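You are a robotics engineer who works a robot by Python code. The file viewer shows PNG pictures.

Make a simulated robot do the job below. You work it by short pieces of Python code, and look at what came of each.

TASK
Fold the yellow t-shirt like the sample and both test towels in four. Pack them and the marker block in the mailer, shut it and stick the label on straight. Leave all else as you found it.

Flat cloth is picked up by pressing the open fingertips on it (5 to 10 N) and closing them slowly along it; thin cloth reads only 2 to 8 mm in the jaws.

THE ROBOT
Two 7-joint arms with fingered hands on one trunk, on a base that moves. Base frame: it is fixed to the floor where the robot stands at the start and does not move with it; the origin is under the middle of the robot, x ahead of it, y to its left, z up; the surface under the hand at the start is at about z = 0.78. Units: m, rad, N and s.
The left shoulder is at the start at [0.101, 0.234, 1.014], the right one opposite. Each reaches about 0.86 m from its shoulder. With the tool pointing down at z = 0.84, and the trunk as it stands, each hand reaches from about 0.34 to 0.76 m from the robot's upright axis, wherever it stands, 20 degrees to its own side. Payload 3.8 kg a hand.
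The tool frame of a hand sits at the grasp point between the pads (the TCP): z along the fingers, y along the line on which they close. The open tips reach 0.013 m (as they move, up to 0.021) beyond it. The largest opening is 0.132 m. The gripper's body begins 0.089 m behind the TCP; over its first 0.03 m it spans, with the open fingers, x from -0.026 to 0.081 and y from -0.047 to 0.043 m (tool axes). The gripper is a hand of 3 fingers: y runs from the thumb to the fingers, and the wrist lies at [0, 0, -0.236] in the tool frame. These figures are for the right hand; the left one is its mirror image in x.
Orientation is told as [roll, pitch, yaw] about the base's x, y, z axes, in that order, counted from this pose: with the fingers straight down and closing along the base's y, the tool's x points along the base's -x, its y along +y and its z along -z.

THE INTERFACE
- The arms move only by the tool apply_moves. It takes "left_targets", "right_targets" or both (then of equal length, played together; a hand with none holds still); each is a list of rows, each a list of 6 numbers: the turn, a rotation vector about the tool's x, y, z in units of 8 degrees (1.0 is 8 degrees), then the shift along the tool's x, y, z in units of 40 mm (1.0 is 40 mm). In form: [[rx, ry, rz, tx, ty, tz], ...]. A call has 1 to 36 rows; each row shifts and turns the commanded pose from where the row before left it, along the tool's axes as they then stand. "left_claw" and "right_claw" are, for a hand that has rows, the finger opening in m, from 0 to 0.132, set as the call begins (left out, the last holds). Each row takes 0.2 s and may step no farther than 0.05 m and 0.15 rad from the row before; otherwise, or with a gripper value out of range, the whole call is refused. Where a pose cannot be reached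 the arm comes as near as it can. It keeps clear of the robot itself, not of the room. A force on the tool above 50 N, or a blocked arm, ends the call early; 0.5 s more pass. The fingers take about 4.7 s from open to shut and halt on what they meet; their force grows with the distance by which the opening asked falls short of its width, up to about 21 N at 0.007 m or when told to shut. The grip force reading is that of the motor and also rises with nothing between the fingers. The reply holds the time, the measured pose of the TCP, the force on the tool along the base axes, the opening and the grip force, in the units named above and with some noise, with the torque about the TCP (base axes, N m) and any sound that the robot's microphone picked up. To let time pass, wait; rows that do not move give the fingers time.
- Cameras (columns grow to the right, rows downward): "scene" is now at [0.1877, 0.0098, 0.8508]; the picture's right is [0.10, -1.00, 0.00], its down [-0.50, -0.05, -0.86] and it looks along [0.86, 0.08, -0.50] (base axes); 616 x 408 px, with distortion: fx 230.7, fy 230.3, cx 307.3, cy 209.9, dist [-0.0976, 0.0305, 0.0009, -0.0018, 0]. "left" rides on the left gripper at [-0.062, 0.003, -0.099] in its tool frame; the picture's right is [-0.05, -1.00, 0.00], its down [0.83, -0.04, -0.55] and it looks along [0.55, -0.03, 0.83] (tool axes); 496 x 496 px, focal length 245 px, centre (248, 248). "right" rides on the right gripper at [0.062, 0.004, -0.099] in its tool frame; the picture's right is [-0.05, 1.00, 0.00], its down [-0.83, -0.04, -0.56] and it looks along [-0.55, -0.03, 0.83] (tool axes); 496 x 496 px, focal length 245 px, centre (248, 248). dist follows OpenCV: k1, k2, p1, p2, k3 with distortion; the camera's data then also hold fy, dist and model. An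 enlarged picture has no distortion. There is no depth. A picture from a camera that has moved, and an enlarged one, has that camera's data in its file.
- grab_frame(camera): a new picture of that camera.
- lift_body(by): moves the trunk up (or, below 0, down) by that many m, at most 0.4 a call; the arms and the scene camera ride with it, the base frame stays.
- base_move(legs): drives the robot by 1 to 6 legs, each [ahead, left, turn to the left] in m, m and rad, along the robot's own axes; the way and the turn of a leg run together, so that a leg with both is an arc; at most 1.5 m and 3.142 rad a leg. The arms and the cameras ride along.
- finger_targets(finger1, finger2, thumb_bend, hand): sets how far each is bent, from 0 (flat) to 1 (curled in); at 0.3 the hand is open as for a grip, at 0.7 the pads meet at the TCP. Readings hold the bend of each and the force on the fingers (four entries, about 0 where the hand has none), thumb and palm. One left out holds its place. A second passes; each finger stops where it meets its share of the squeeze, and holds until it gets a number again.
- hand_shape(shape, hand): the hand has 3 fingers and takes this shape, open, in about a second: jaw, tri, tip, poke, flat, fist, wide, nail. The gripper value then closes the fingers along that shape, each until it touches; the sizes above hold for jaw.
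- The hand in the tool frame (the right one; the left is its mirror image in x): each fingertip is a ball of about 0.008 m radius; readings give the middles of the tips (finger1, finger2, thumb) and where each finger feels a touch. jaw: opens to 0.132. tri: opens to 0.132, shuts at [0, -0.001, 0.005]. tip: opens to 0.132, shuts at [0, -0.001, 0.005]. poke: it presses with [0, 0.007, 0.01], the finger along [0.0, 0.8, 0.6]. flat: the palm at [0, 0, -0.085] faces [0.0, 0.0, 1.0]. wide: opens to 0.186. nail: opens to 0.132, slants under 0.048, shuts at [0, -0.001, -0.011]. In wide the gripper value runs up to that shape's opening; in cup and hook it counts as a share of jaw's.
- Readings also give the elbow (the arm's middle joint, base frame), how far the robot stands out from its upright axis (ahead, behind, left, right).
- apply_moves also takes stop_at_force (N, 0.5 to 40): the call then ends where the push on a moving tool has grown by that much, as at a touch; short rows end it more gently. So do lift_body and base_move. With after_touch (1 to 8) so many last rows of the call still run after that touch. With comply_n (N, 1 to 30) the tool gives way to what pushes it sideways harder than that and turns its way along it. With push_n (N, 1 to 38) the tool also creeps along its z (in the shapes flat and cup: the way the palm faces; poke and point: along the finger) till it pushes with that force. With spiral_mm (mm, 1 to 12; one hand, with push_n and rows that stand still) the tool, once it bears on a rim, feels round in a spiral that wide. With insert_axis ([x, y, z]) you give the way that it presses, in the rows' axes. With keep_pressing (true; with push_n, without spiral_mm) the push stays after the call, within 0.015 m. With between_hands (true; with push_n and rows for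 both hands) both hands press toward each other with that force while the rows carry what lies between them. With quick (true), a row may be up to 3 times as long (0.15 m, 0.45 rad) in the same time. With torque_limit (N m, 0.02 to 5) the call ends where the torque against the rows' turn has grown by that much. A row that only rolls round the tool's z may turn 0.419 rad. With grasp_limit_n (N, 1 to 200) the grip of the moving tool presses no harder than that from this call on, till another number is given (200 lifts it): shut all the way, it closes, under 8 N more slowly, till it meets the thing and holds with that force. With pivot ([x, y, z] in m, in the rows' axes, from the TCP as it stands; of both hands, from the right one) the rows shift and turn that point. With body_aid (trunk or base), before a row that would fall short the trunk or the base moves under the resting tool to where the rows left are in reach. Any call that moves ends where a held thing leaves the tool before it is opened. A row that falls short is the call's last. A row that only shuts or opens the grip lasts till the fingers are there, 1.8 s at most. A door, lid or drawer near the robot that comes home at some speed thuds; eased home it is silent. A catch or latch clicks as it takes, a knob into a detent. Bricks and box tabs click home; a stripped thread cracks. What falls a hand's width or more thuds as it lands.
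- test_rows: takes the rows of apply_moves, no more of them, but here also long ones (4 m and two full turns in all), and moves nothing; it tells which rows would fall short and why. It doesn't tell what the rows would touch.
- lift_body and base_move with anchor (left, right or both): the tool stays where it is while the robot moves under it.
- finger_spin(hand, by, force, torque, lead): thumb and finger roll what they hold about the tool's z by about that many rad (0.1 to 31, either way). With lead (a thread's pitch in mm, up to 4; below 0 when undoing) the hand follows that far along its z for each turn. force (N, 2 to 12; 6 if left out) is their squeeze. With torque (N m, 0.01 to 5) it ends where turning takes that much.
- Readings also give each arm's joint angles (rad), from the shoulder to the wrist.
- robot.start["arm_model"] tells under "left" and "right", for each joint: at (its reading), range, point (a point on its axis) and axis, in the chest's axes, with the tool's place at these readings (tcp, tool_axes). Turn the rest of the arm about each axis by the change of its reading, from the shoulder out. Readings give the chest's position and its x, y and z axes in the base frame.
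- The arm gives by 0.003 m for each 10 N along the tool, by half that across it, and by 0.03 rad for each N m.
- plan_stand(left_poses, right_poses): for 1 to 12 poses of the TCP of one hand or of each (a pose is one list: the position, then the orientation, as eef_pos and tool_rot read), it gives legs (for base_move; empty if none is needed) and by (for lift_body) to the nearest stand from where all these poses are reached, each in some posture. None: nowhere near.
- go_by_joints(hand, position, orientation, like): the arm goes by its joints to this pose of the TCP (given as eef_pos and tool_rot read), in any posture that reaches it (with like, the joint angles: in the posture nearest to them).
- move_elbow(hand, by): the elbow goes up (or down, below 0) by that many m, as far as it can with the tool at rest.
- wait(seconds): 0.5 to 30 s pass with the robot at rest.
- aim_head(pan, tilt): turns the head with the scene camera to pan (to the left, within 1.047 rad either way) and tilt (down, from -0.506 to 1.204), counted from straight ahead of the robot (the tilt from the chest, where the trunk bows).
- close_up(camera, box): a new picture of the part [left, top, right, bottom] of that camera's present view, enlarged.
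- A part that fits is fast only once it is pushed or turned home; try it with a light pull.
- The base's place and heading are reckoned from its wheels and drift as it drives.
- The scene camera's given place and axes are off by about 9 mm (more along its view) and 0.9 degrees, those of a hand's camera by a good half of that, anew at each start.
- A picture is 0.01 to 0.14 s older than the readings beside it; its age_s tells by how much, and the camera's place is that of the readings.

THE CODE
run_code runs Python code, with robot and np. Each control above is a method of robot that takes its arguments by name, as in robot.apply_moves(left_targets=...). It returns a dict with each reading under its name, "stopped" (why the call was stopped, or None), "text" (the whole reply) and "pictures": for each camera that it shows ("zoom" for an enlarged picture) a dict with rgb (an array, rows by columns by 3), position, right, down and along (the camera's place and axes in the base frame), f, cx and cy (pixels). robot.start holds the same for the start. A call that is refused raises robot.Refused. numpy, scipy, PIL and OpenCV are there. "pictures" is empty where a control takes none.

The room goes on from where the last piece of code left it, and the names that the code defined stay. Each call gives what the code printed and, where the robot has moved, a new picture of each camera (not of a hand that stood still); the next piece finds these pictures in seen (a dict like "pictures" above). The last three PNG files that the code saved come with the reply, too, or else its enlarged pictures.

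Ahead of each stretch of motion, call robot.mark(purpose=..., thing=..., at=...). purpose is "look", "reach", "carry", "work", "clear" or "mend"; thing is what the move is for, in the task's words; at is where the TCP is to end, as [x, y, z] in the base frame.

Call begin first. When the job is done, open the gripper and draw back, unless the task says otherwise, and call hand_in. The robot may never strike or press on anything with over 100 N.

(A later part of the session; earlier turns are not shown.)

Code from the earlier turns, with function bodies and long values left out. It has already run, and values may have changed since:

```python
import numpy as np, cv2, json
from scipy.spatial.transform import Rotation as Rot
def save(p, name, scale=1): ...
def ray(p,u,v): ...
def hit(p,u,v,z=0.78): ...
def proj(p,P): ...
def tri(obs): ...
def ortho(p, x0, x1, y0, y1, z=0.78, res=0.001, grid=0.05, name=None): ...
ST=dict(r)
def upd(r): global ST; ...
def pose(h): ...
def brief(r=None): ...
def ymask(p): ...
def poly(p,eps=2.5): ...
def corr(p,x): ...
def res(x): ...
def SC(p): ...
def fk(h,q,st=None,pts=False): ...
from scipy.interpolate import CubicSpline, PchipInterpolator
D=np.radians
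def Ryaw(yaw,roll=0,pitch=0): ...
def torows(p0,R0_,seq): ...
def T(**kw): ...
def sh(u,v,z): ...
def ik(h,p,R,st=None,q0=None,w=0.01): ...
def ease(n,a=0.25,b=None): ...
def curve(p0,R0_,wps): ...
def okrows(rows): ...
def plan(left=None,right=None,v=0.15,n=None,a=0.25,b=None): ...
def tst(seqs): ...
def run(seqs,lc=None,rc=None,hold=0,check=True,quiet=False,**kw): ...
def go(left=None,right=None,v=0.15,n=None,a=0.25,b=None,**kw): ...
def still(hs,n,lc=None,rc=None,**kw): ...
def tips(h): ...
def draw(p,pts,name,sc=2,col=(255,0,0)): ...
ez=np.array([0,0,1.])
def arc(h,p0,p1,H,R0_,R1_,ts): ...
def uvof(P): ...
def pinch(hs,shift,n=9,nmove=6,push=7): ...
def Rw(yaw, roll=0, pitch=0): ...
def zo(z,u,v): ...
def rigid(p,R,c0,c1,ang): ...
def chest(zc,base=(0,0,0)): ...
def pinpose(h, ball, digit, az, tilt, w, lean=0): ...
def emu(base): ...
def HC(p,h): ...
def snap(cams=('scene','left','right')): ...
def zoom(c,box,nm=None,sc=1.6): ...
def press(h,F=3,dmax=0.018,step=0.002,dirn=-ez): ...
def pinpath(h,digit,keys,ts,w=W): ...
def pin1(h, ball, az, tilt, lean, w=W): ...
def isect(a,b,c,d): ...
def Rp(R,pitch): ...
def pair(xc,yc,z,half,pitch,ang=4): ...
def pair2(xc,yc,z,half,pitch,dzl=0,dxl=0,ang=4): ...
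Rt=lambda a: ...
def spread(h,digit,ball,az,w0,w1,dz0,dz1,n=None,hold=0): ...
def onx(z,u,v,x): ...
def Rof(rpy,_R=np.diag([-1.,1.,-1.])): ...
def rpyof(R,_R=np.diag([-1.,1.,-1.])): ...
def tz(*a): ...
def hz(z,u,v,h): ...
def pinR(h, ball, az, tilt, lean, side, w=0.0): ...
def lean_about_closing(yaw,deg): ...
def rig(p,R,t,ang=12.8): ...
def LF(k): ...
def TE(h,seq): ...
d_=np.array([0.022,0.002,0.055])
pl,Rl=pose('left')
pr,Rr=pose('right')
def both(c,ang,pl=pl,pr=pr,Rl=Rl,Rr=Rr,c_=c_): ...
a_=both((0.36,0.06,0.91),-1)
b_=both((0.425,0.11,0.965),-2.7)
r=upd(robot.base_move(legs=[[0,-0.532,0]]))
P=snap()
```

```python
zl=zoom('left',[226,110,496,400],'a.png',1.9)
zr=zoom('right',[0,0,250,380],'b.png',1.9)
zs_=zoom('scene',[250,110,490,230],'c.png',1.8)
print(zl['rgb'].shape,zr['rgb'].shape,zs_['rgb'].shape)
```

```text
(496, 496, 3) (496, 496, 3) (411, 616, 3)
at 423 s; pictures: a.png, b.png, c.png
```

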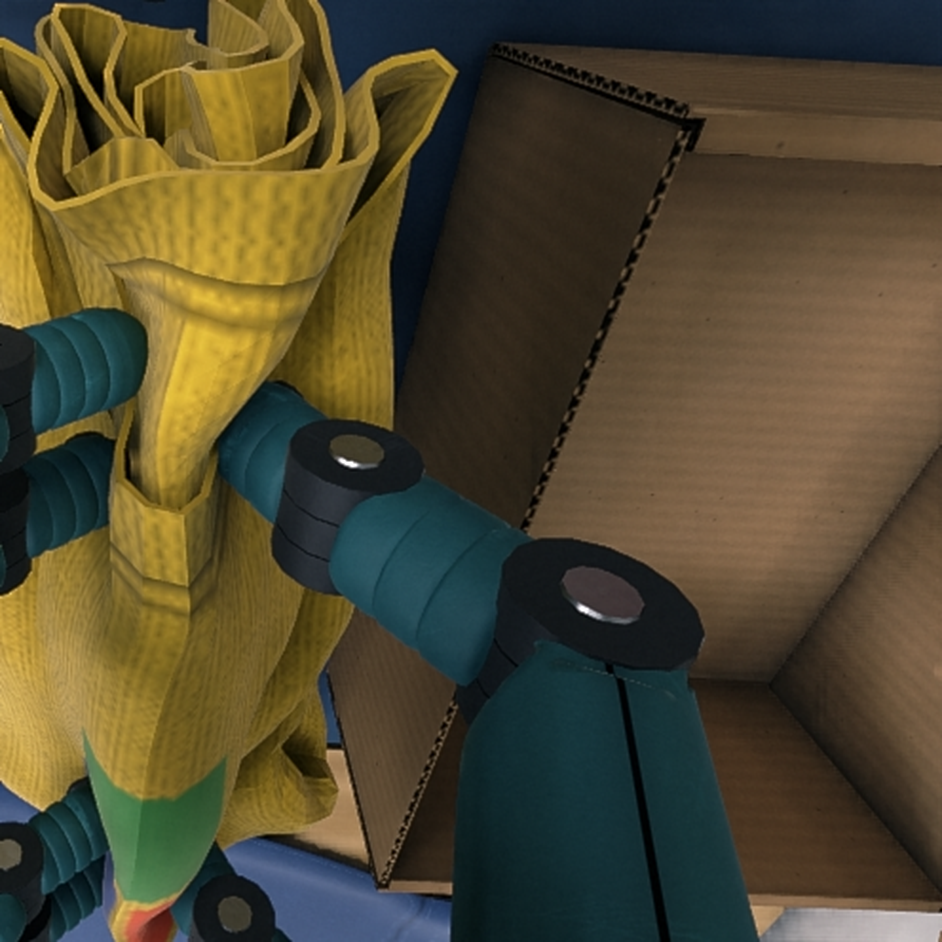

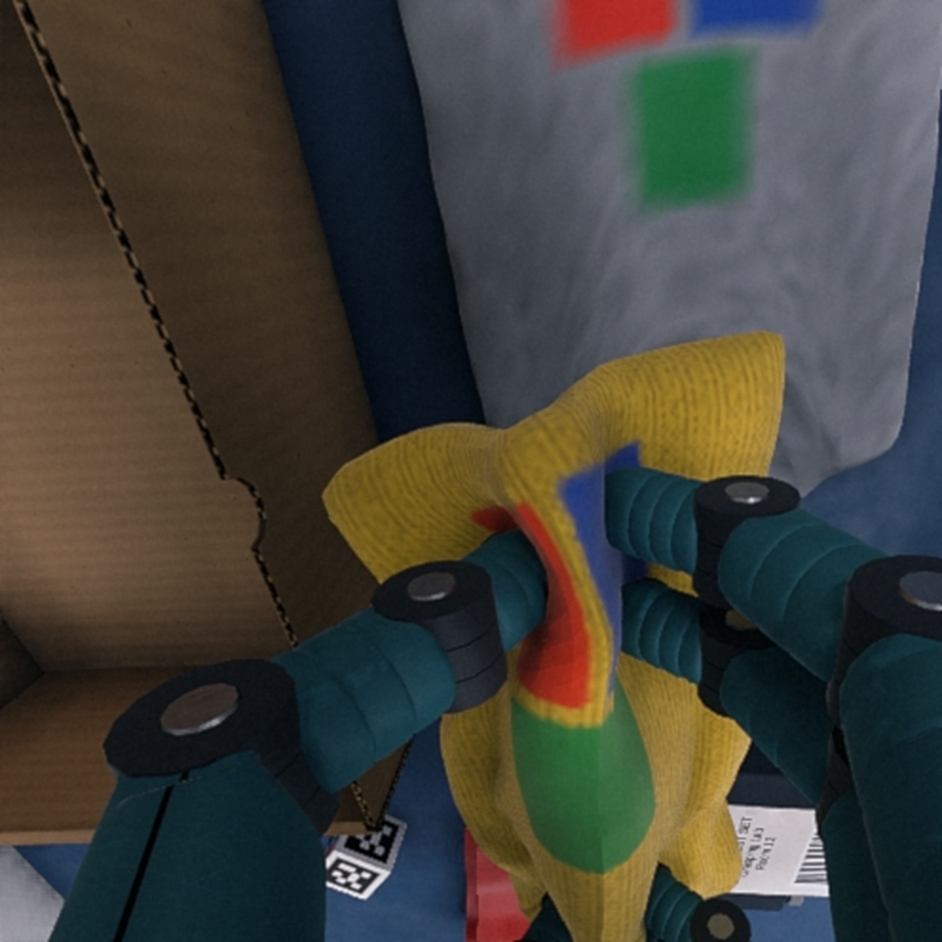

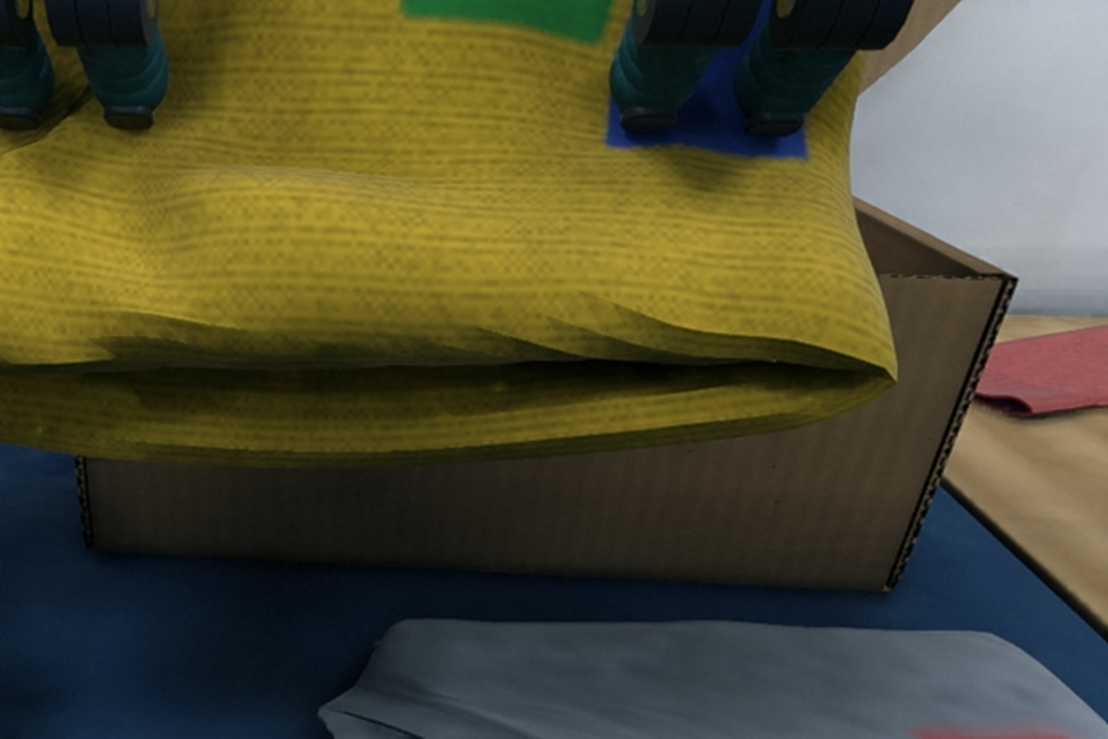

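```python
print('FL top',tz((zl,690,108),(zr,378,833)))
print('FR top',tz((zl,378,890),(zs_,1017,278)))
print('FL bot',tz((zl,493,43),(zs_,86,550)),hz(zl,493,43,0.781),hz(zs_,86,550,0.781))
print('FR bot',hz(zs_,894,590,0.781),hz(zl,327,675,0.781))
for h in (0.88,0.885,0.89): print(h,'FL',hz(zl,690,108,h).round(3),'Lin',hz(zl,705,118,h).round(3),hz(zl,940,118,h).round(3),'Lout',hz(zl,940,103,h).round(3),'FR',hz(zl,378,890,h).round(3),'BR',hz(zl,940,910,h).round(3),'notch',hz(zr,225,476,h).round(3),hz(zr,255,550,h).round(3),hz(zr,20,0,h).round(3))
print('floor BR',hz(zl,772,682,0.785),'floor BL',hz(zr,42,671,0.785))
```

```text
FL top (array([ 0.5573, -0.2854,  0.8965]), [4.2740180619768475, 1.9212244373643574])
FR top (array([ 0.5804, -0.5846,  0.8937]), [0.6943746388778655, 1.0186627585840642])
FL bot (array([ 0.5592, -0.285 ,  0.7804]), [3.126377230566026, 2.5502447960909285]) [ 0.56   -0.2865  0.781 ] [ 0.5567 -0.2841  0.781 ]
FR bot [ 0.5785 -0.5833  0.781 ] [ 0.5819 -0.5851  0.781 ]
0.88 FL [ 0.567 -0.287  0.88 ] Lin [ 0.571 -0.289  0.88 ] [ 0.622 -0.283  0.88 ] Lout [ 0.62 -0.28  0.88] FR [ 0.591 -0.609  0.88 ] BR [ 0.847 -0.594  0.88 ] notch [ 0.582 -0.44   0.88 ] [ 0.58  -0.414  0.88 ] [ 0.59  -0.548  0.88 ]
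0.885 FL [ 0.563 -0.287  0.885] Lin [ 0.567 -0.288  0.885] [ 0.617 -0.282  0.885] Lout [ 0.615 -0.279  0.885] FR [ 0.587 -0.6    0.885] BR [ 0.836 -0.585  0.885] notch [ 0.578 -0.442  0.885] [ 0.577 -0.417  0.885] [ 0.586 -0.547  0.885]
0.89 FL [ 0.56  -0.286  0.89 ] Lin [ 0.564 -0.288  0.89 ] [ 0.612 -0.282  0.89 ] Lout [ 0.61  -0.279  0.89 ] FR [ 0.583 -0.59   0.89 ] BR [ 0.826 -0.577  0.89 ] notch [ 0.575 -0.444  0.89 ] [ 0.574 -0.419  0.89 ] [ 0.583 -0.546  0.89 ]
floor BR [ 0.8121 -0.5577  0.785 ] floor BL [ 0.7915 -0.2805  0.785 ]
at 423 s; pictures: none, as the robot has not moved
```

```python
pl,Rl=pose('left');pr,Rr=pose('right');c_=(pl+pr)/2
def both(c,ang,pl=pl,pr=pr,Rl=Rl,Rr=Rr,c_=c_):
    Q=Rot.from_rotvec(ez*D(ang)).as_matrix();c=np.array(c,float)
    return (c+Q@(pl-c_),Q@Rl),(c+Q@(pr-c_),Q@Rr)
print(np.degrees(np.arctan2(-(pl-pr)[0],(pl-pr)[1])))
W1=both((0.58,-0.405,0.975),0.5);W2=both((0.672,-0.414,0.965),1);W3=both((0.680,-0.415,0.90),1);W4=both((0.682,-0.431,0.812),1)
print(T(left=[w[0] for w in(W1,W2,W3,W4)],right=[w[1] for w in(W1,W2,W3,W4)]))
r=go(left=[W1[0],W2[0],W3[0]],right=[W1[1],W2[1],W3[1]],n=16)
P=snap()
oo=[ortho(P[c],0.54,0.84,-0.62,-0.24,z=0.785,res=0.0007,grid=0.05) for c in('left','right')]
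save(np.hstack(oo),'b.png',1.0)
```

```text
3.2625154121710236
left hand would fall short: row 4 (row 4: the arm is stretched; short by 0.023 m and 0.0 rad; the last pose is in reach with the trunk moved by -0.05 m; with body_aid the robot looks for a place from which the rows are in reach)
left fingertips at the last pose, as now bent (base frame): [[0.669, -0.358, 0.81], [0.67, -0.382, 0.811], [0.696, -0.368, 0.811]]
right fingertips at the last pose, as now bent (base frame): [[0.682, -0.505, 0.804], [0.679, -0.481, 0.805], [0.703, -0.491, 0.806]]
t=426.4 stop=None base=[0.0282, -0.4187, 0.06] chest=[0.0533, -0.4171, 1.1195]
 l p=[0.6759, -0.3537, 0.902] rpy=[ 0.  -0.2 94.7] F=[-0.4, -0.5, 0.3] w=0.0123 g=21.0 ff=[0.0, 0.0, 0.0, 0.0, 0.0, 0.1] q=[1.984, 0.304, -1.351, 0.485, -1.51, 1.569, 0.621]
 r p=[0.6843, -0.4765, 0.8973] rpy=[ 0.1 -0.1 95.2] F=[-0.1, 0.4, -0.3] w=0.0081 g=21.3 ff=[0.0, 0.0, 0.1, 0.1, 0.0, 0.0] q=[1.934, 0.552, -1.393, 0.771, 1.676, -1.536, -2.541]
at 427 s; pictures: scene, right, left, b.png
```

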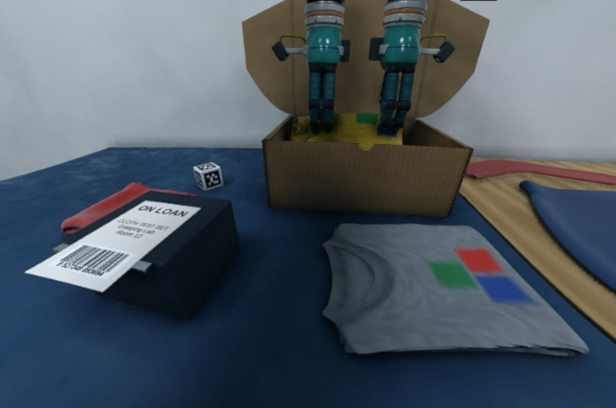

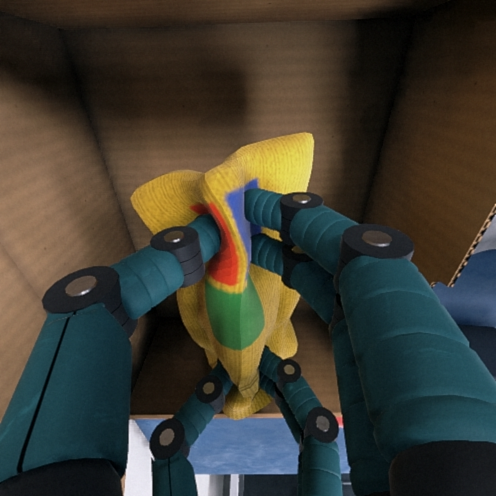

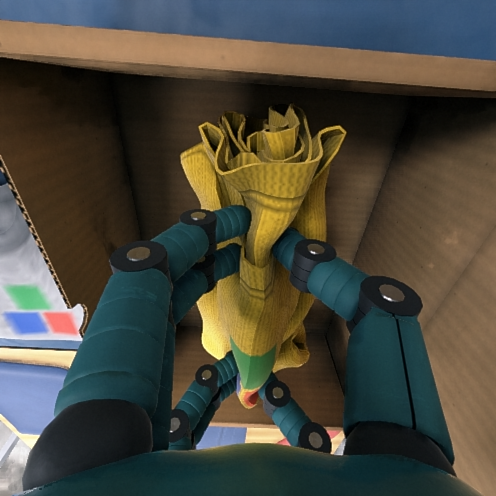

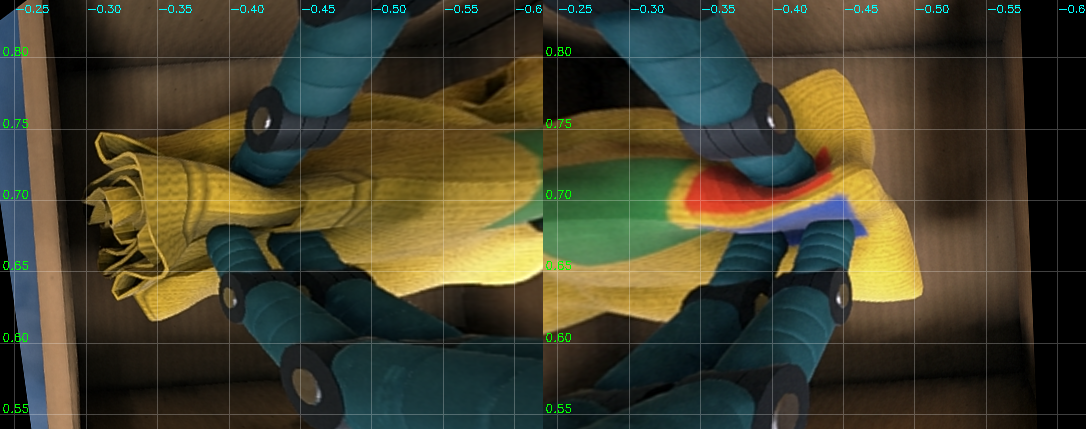

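```python
r=upd(robot.lift_body(by=-0.05));brief(r)
pl,Rl=pose('left');pr,Rr=pose('right')
d_=np.array([0.002,-0.017,0.8125-pr[2]-0.002])
print(T(left=[(pl+d_,Rl)],right=[(pr+d_,Rr)]))
P=snap()
save(P['left'],'a.png',1.6);save(P['right'],'b.png',1.6)
```

```text
t=427.9 stop=None base=[0.0282, -0.4187, 0.06] chest=[0.0693, -0.4162, 1.0669]
 l p=[0.6758, -0.3536, 0.8534] rpy=[ 0.3 -0.3 94.8] F=[-0.8, -0.3, 0.2] w=0.0123 g=21.1 ff=[0.0, 0.0, 0.0, 0.0, 0.1, 0.0] q=[2.08, 0.436, -1.365, 0.717, -1.499, 1.576, 0.75]
 r p=[0.6844, -0.4765, 0.8484] rpy=[ 0.4 -0.1 95.1] F=[-0.1, 0.2, -0.3] w=0.0081 g=21.9 ff=[0.0, 0.0, 0.0, 0.0, 0.0, 0.0] q=[1.822, 0.538, -0.813, 0.915, 1.168, -1.806, -2.496]
every row is in reach
left fingertips at the last pose, as now bent (base frame): [[0.669, -0.359, 0.81], [0.67, -0.383, 0.811], [0.696, -0.369, 0.812]]
right fingertips at the last pose, as now bent (base frame): [[0.682, -0.506, 0.805], [0.679, -0.482, 0.806], [0.703, -0.492, 0.806]]
at 428 s; pictures: scene, right, left, a.png, b.png
```

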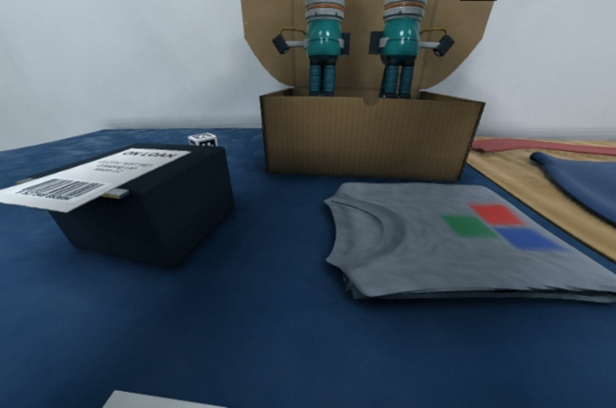

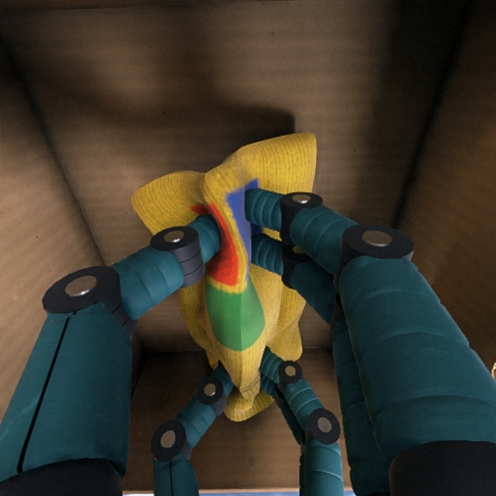

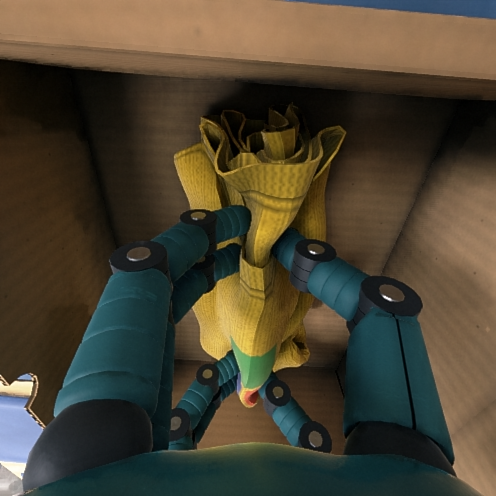

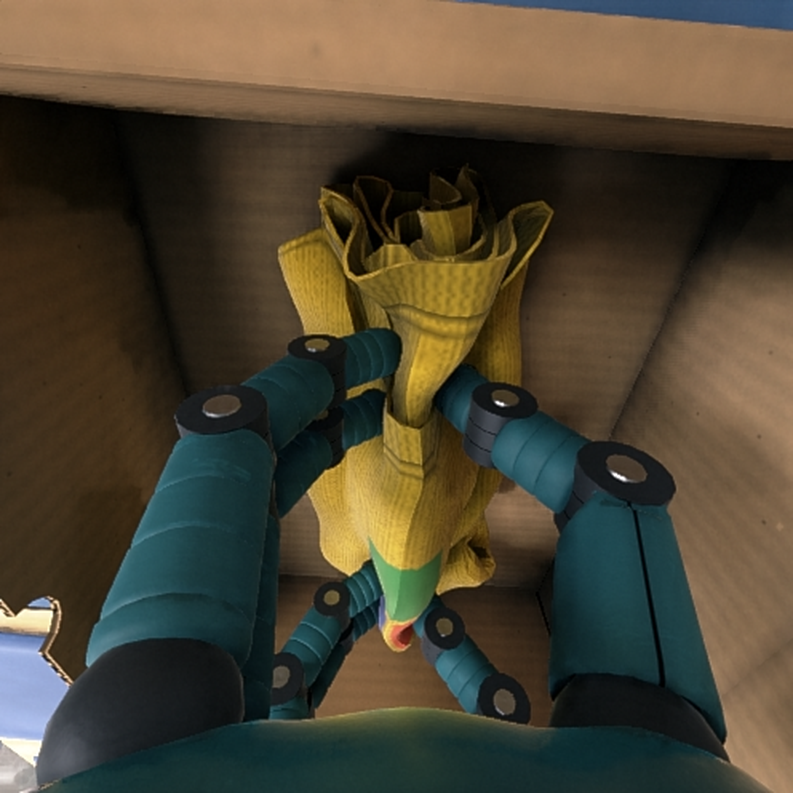

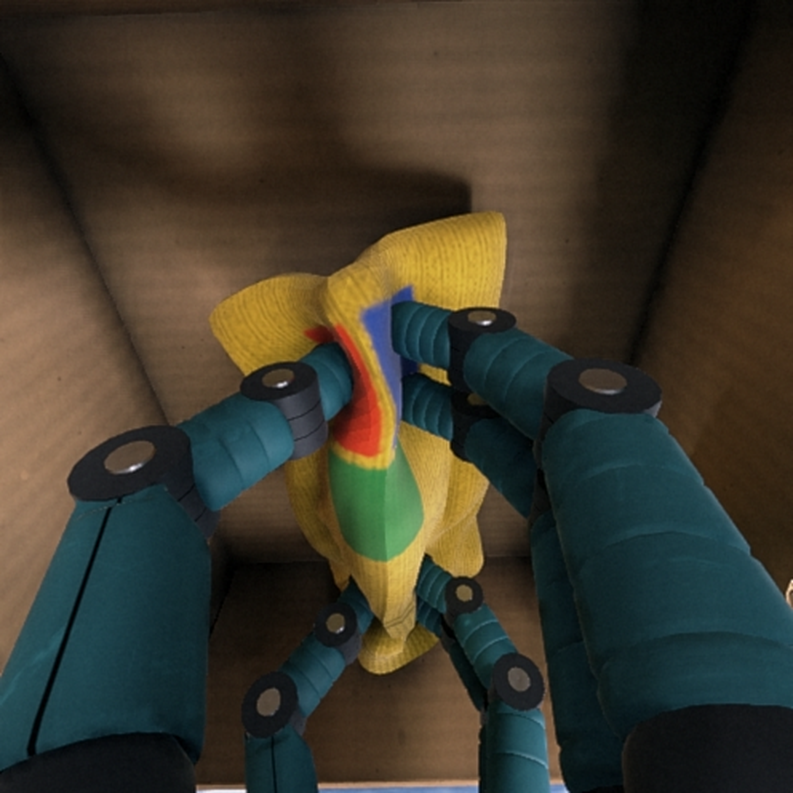

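```python
pl,Rl=pose('left');pr,Rr=pose('right')
K_=np.array([(0,0,0),(0.010,-0.003,-0.006),(0.020,-0.007,-0.014),(0.012,-0.011,-0.021),(-0.002,-0.015,-0.028),(0.002,-0.018,-0.0365)])
f=PchipInterpolator(np.linspace(0,1,len(K_)),K_)
sq={'left':[(pl+k,Rl) for k in f(ease(11))],'right':[(pr+k,Rr) for k in f(ease(11))]}
print(tst(sq))
r=run(sq,stop_at_force=6)
P=snap(['left','right'])
save(P['left'],'a.png',1.6);save(P['right'],'b.png',1.6)
```

```text
['every row is in reach']
t=431.5 stop=None base=[0.0282, -0.4187, 0.06] chest=[0.0691, -0.4162, 1.0669]
 l p=[0.6774, -0.3712, 0.8171] rpy=[ 0.  -0.2 94.8] F=[-0.8, -0.6, 3.4] w=0.0125 g=21.3 ff=[0.0, 0.0, 0.1, 0.0, 0.0, 0.0] q=[2.04, 0.358, -1.382, 0.637, -1.518, 1.517, 0.738]
 r p=[0.6858, -0.494, 0.8121] rpy=[ 0.1 -0.2 95.1] F=[-0.3, 1.2, 2.4] w=0.0081 g=21.2 ff=[0.0, 0.0, 0.0, 0.0, 0.0, 0.0] q=[1.745, 0.567, -0.817, 0.953, 1.148, -1.752, -2.513]
at 431 s; pictures: scene, right, left, a.png, b.png
```

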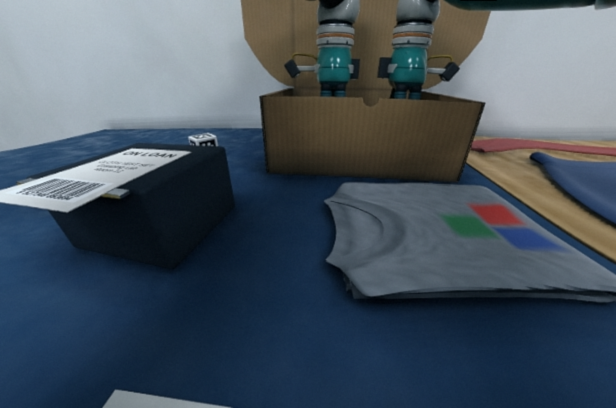

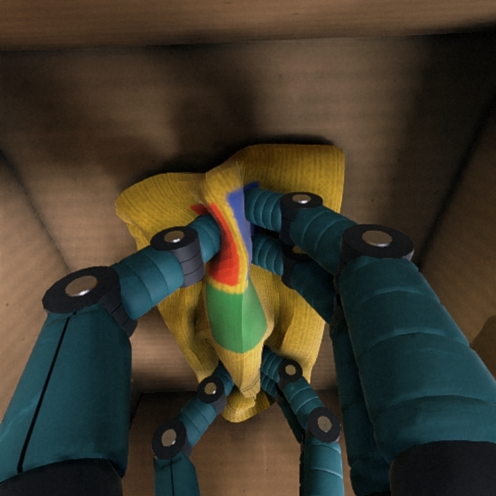

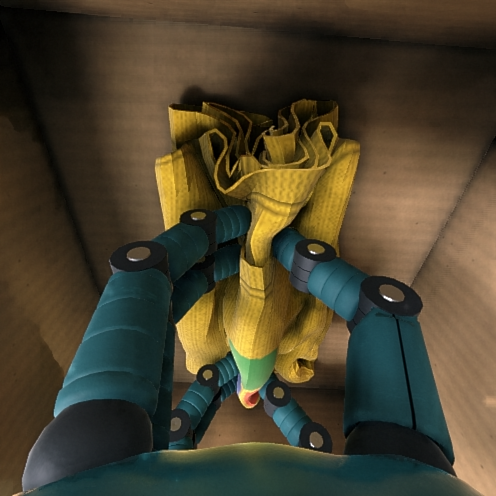

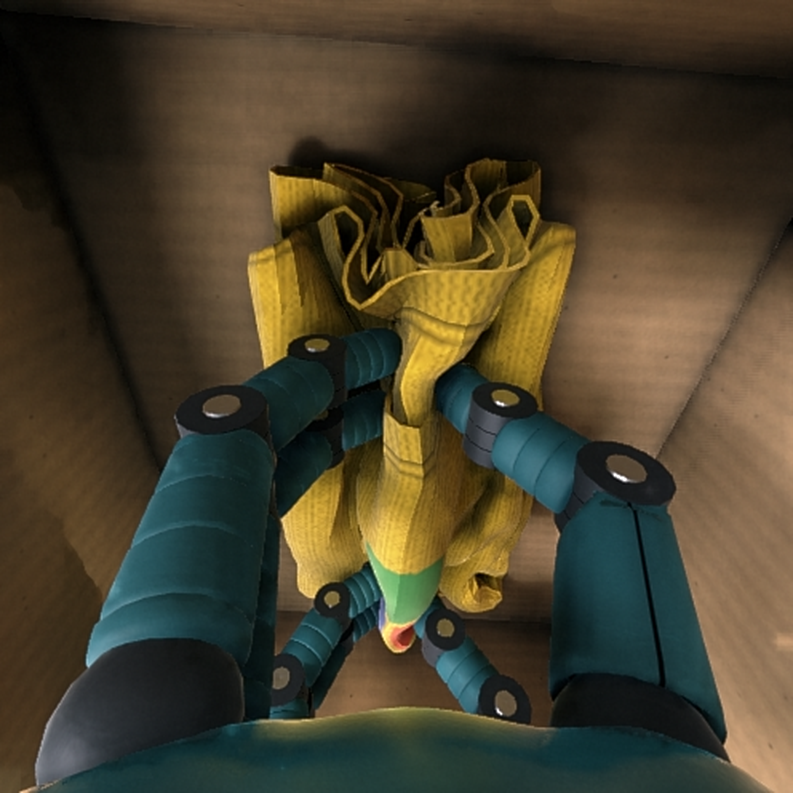

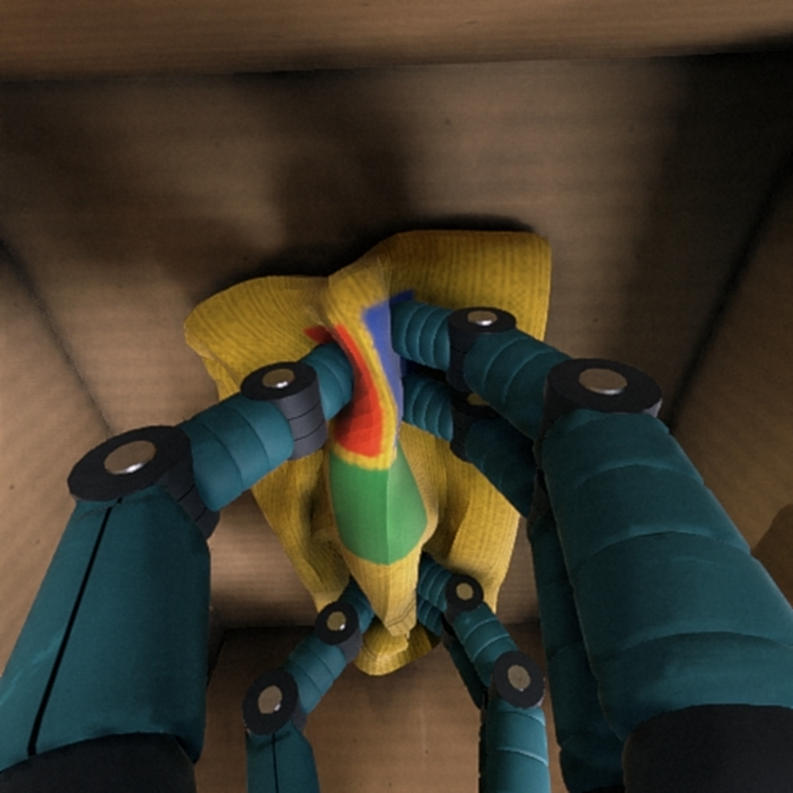

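```python
pl,Rl=pose('left');pr,Rr=pose('right')
robot.mark(purpose='clear',thing='yellow t-shirt',at=list(map(float,pr+ez*0.1)))
zz=np.linspace(0,-0.003,12)
r=run({'left':[(pl+ez*z,Rl) for z in zz],'right':[(pr+ez*z,Rr) for z in zz]},lc=0.062,rc=0.062,check=False)
for h in('left','right'): print(h,ST[h+'_fingertips'])
P=snap(['left','right'])
save(P['left'],'a.png',1.6);save(P['right'],'b.png',1.6)
```

```text
t=434.6 stop=None base=[0.0282, -0.4187, 0.06] chest=[0.0693, -0.4161, 1.0669]
 l p=[0.6771, -0.3711, 0.8137] rpy=[-0.1 -0.3 94.8] F=[-0.6, -0.1, 1.9] w=0.0386 g=0.9 ff=[0.1, 0.1, 0.1, 0.0, 0.0, 0.0] q=[2.037, 0.36, -1.384, 0.642, -1.52, 1.511, 0.742]
 r p=[0.6867, -0.4945, 0.8084] rpy=[ 0.1 -0.1 95.1] F=[-0.6, -0.1, 0.9] w=0.0444 g=0.4 ff=[0.0, 0.0, 0.0, 0.0, 0.0, 0.0] q=[1.742, 0.564, -0.819, 0.946, 1.145, -1.745, -2.517]
left [[-0.0118, 0.0247, 0.0056], [0.0119, 0.0257, 0.0056], [0.0008, -0.0297, 0.0043]]
right [[0.0115, 0.0297, 0.0047], [-0.0123, 0.0312, 0.0053], [-0.0001, -0.0301, 0.0038]]
at 435 s; pictures: scene, right, left, a.png, b.png
```

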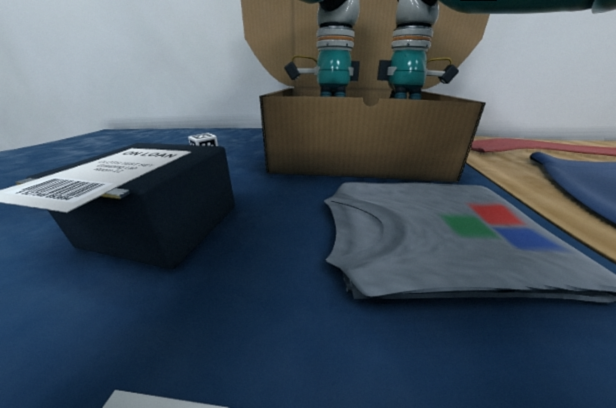

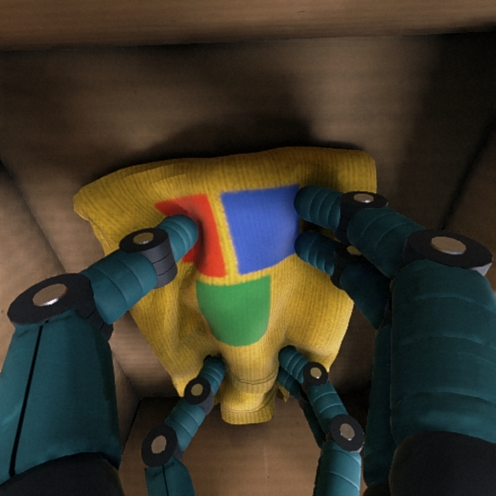

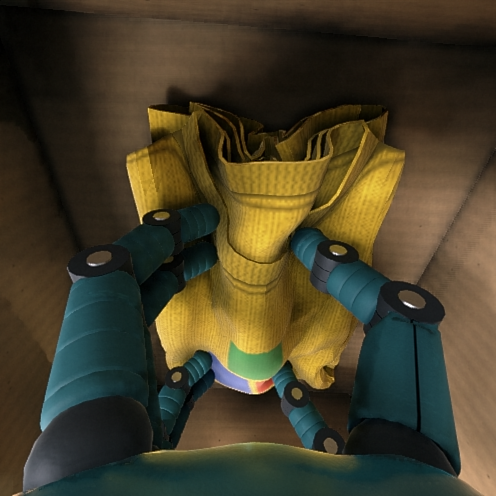

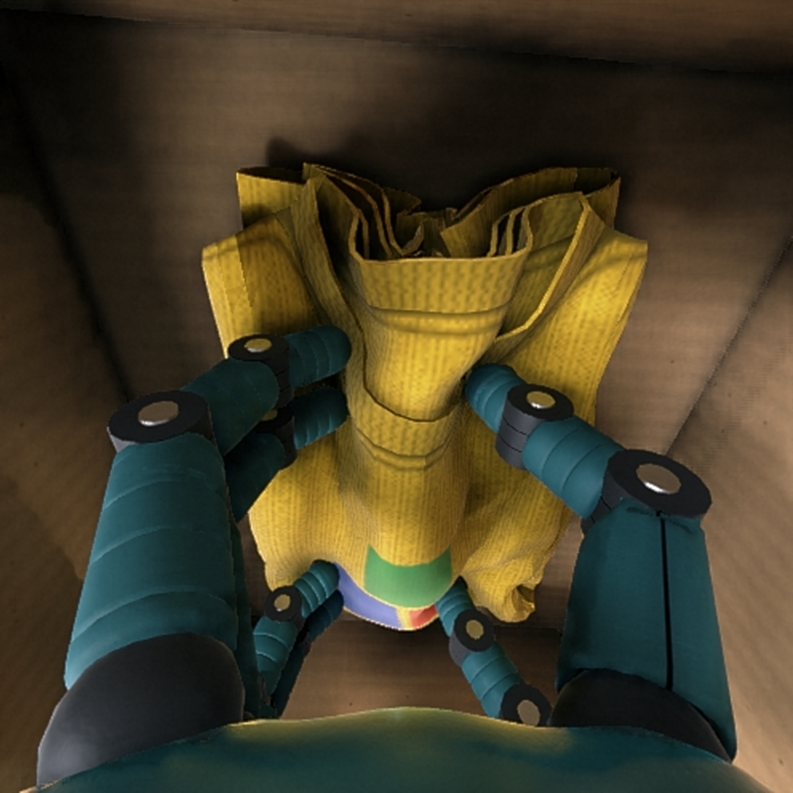

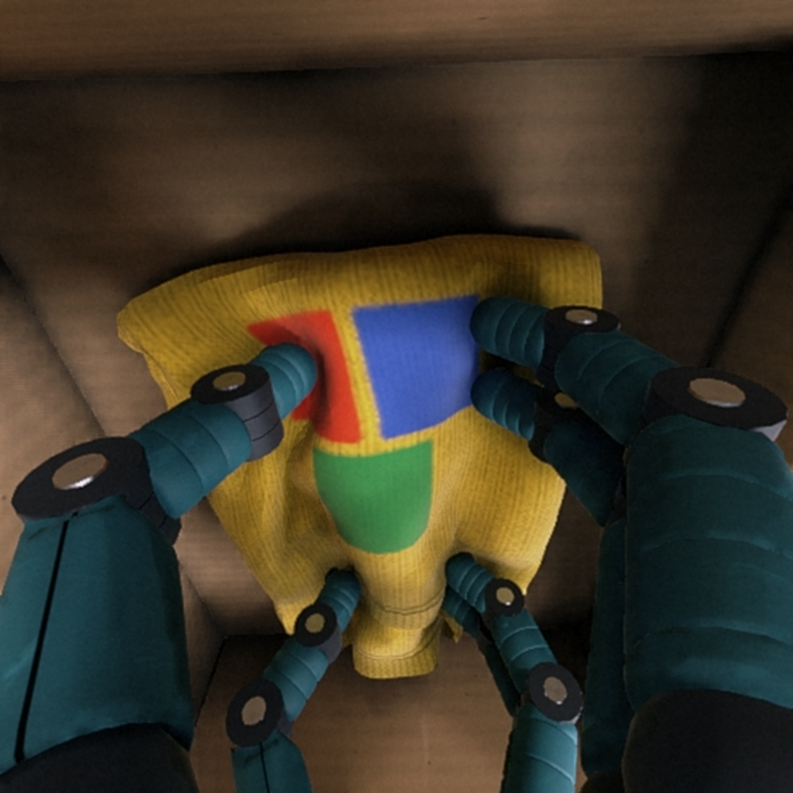

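```python
pl,Rl=pose('left');pr,Rr=pose('right')
zz=np.linspace(0,-0.0015,8)
r=run({'left':[(pl+ez*z,Rl) for z in zz],'right':[(pr+ez*z,Rr) for z in zz]},lc=0.075,rc=0.07,check=False)
for h in('left','right'): print(h,ST[h+'_fingertips'])
P=snap(['left','right'])
save(P['left'],'a.png',1.6);save(P['right'],'b.png',1.6)
```

```text
t=437.1 stop=None base=[0.0282, -0.4187, 0.06] chest=[0.0693, -0.4161, 1.0669]
 l p=[0.6769, -0.3711, 0.8119] rpy=[-0.1 -0.3 94.8] F=[-0.1, 0.1, 1.7] w=0.0573 g=0.7 ff=[0.0, 0.0, 0.0, 0.0, 0.0, 0.0] q=[2.033, 0.358, -1.384, 0.644, -1.522, 1.51, 0.742]
 r p=[0.6863, -0.4944, 0.8065] rpy=[ 0.1 -0.1 95.1] F=[-0.6, 0.2, 1.3] w=0.0692 g=0.0 ff=[0.0, 0.1, 0.0, 0.0, 0.0, 0.0] q=[1.738, 0.562, -0.819, 0.948, 1.143, -1.744, -2.517]
left [[-0.0123, 0.0349, 0.0052], [0.0115, 0.039, 0.0047], [0.0001, -0.0368, 0.0041]]
right [[0.0127, 0.041, 0.0055], [-0.0123, 0.0419, 0.005], [-0.0003, -0.0432, 0.0044]]
at 438 s; pictures: scene, right, left, a.png, b.png
```

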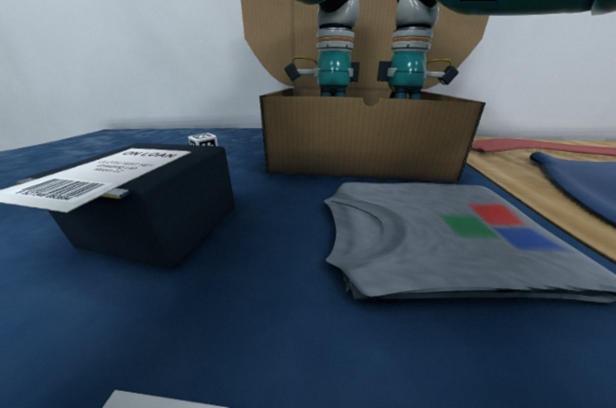

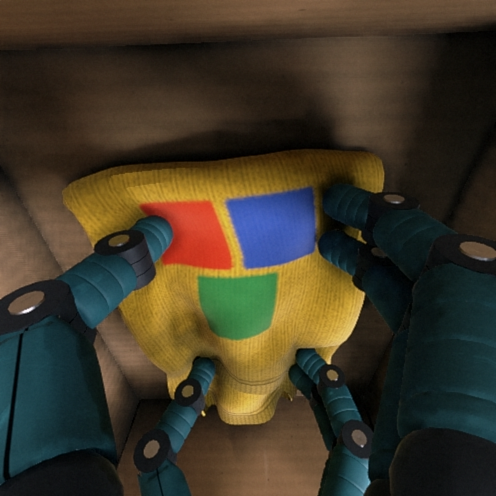

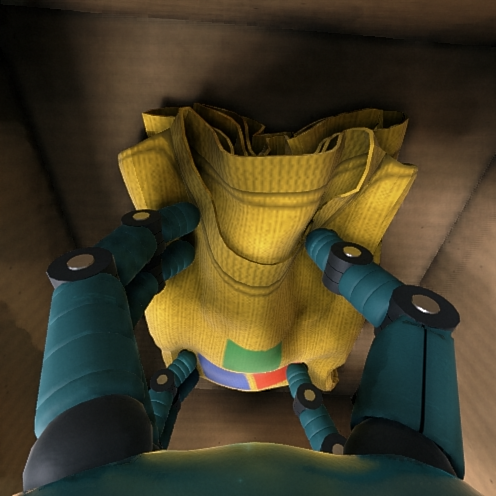

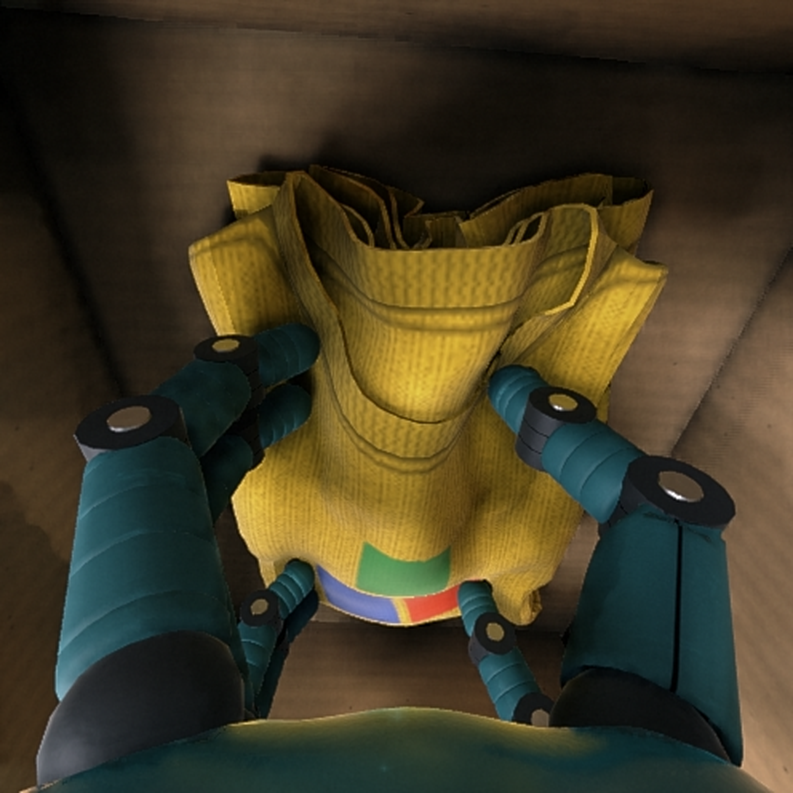

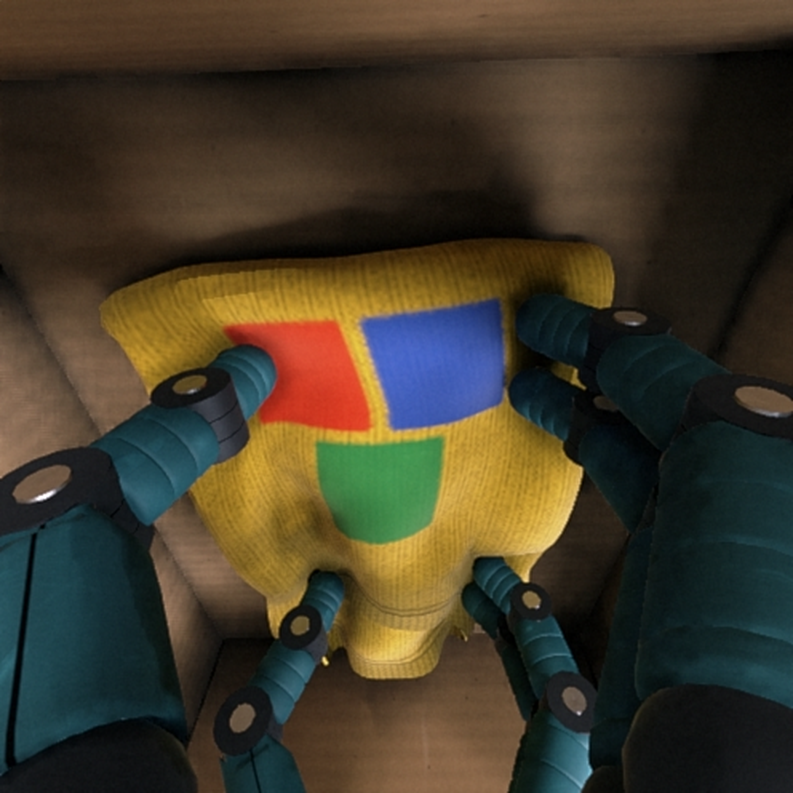

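```python
pl,Rl=pose('left');pr,Rr=pose('right')
zz=np.linspace(0,-0.001,6)
r=run({'left':[(pl+ez*z,Rl) for z in zz]},lc=0.095,check=False)
print(ST['left_fingertips'])
P=snap(['left'])
save(P['left'],'a.png',1.6)
```

```text
t=440.2 stop=None base=[0.0282, -0.4187, 0.06] chest=[0.0694, -0.4161, 1.0669]
 l p=[0.678, -0.3712, 0.811] rpy=[-0.1 -0.3 94.8] F=[-0.1, 0.0, 1.7] w=0.0953 g=0.0 ff=[0.0, 0.1, 0.1, 0.0, 0.1, 0.0] q=[2.033, 0.354, -1.386, 0.634, -1.522, 1.506, 0.737]
 r p=[0.6864, -0.4945, 0.8065] rpy=[ 0.1 -0.1 95.1] F=[-0.3, 0.2, 1.3] w=0.0692 g=0.1 ff=[0.0, 0.0, 0.0, 0.0, 0.1, 0.0] q=[1.738, 0.564, -0.819, 0.948, 1.143, -1.742, -2.517]
[[-0.0121, 0.0547, 0.006], [0.0123, 0.055, 0.0044], [-0.0002, -0.0569, 0.0036]]
at 440 s; pictures: scene, left, a.png
```

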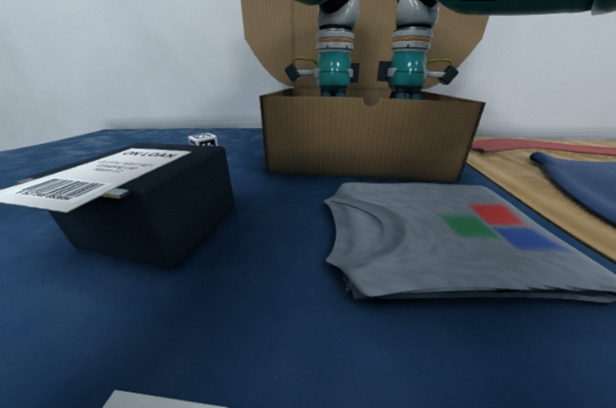

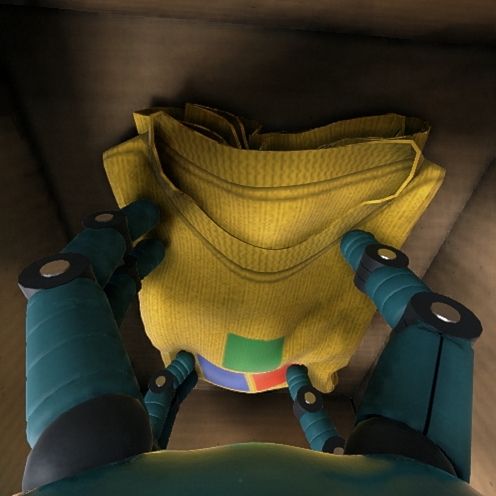

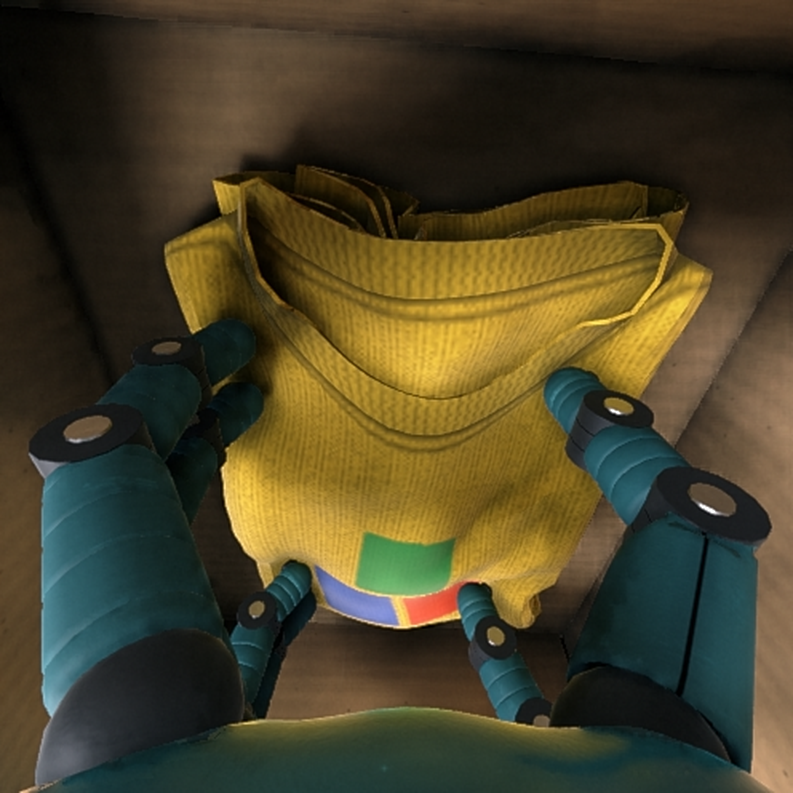

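```python
pl,Rl=pose('left');pr,Rr=pose('right')
LH=(np.array([0.665,-0.345,0.955]),Rw(90,-3,-5));RH=(np.array([0.672,-0.535,0.965]),Rw(92,5,-5))
r=go(left=[(pl+ez*0.04,Rl),(pl+np.array([-0.004,0.005,0.10]),Rl),LH],right=[(pr+ez*0.04,Rr),(pr+np.array([-0.004,-0.008,0.105]),Rr),RH],n=10,lc=0.05)
P=snap()
oo=[ortho(P[c],0.54,0.84,-0.62,-0.24,z=0.80,res=0.0006,grid=0.05) for c in('left','right')]
save(np.hstack(oo),'b.png',1.0)
```

```text
t=442.8 stop=None base=[0.0282, -0.4187, 0.06] chest=[0.0695, -0.4161, 1.0671]
 l p=[0.6653, -0.3447, 0.954] rpy=[-4.8  3.  90. ] F=[-0.7, -0.1, 0.4] w=0.0501 g=0.0 ff=[0.0, 0.1, 0.1, 0.0, 0.1, 0.0] q=[2.187, 0.621, -1.297, 0.976, -1.464, 1.627, 0.787]
 r p=[0.6723, -0.5348, 0.9645] rpy=[-5.3 -4.6 92.2] F=[-0.4, 0.0, 0.0] w=0.0701 g=0.2 ff=[0.0, 0.0, 0.0, 0.0, 0.0, 0.1] q=[1.927, 0.853, -0.866, 1.208, 1.433, -1.834, -2.358]
at 443 s; pictures: scene, right, left, b.png
```

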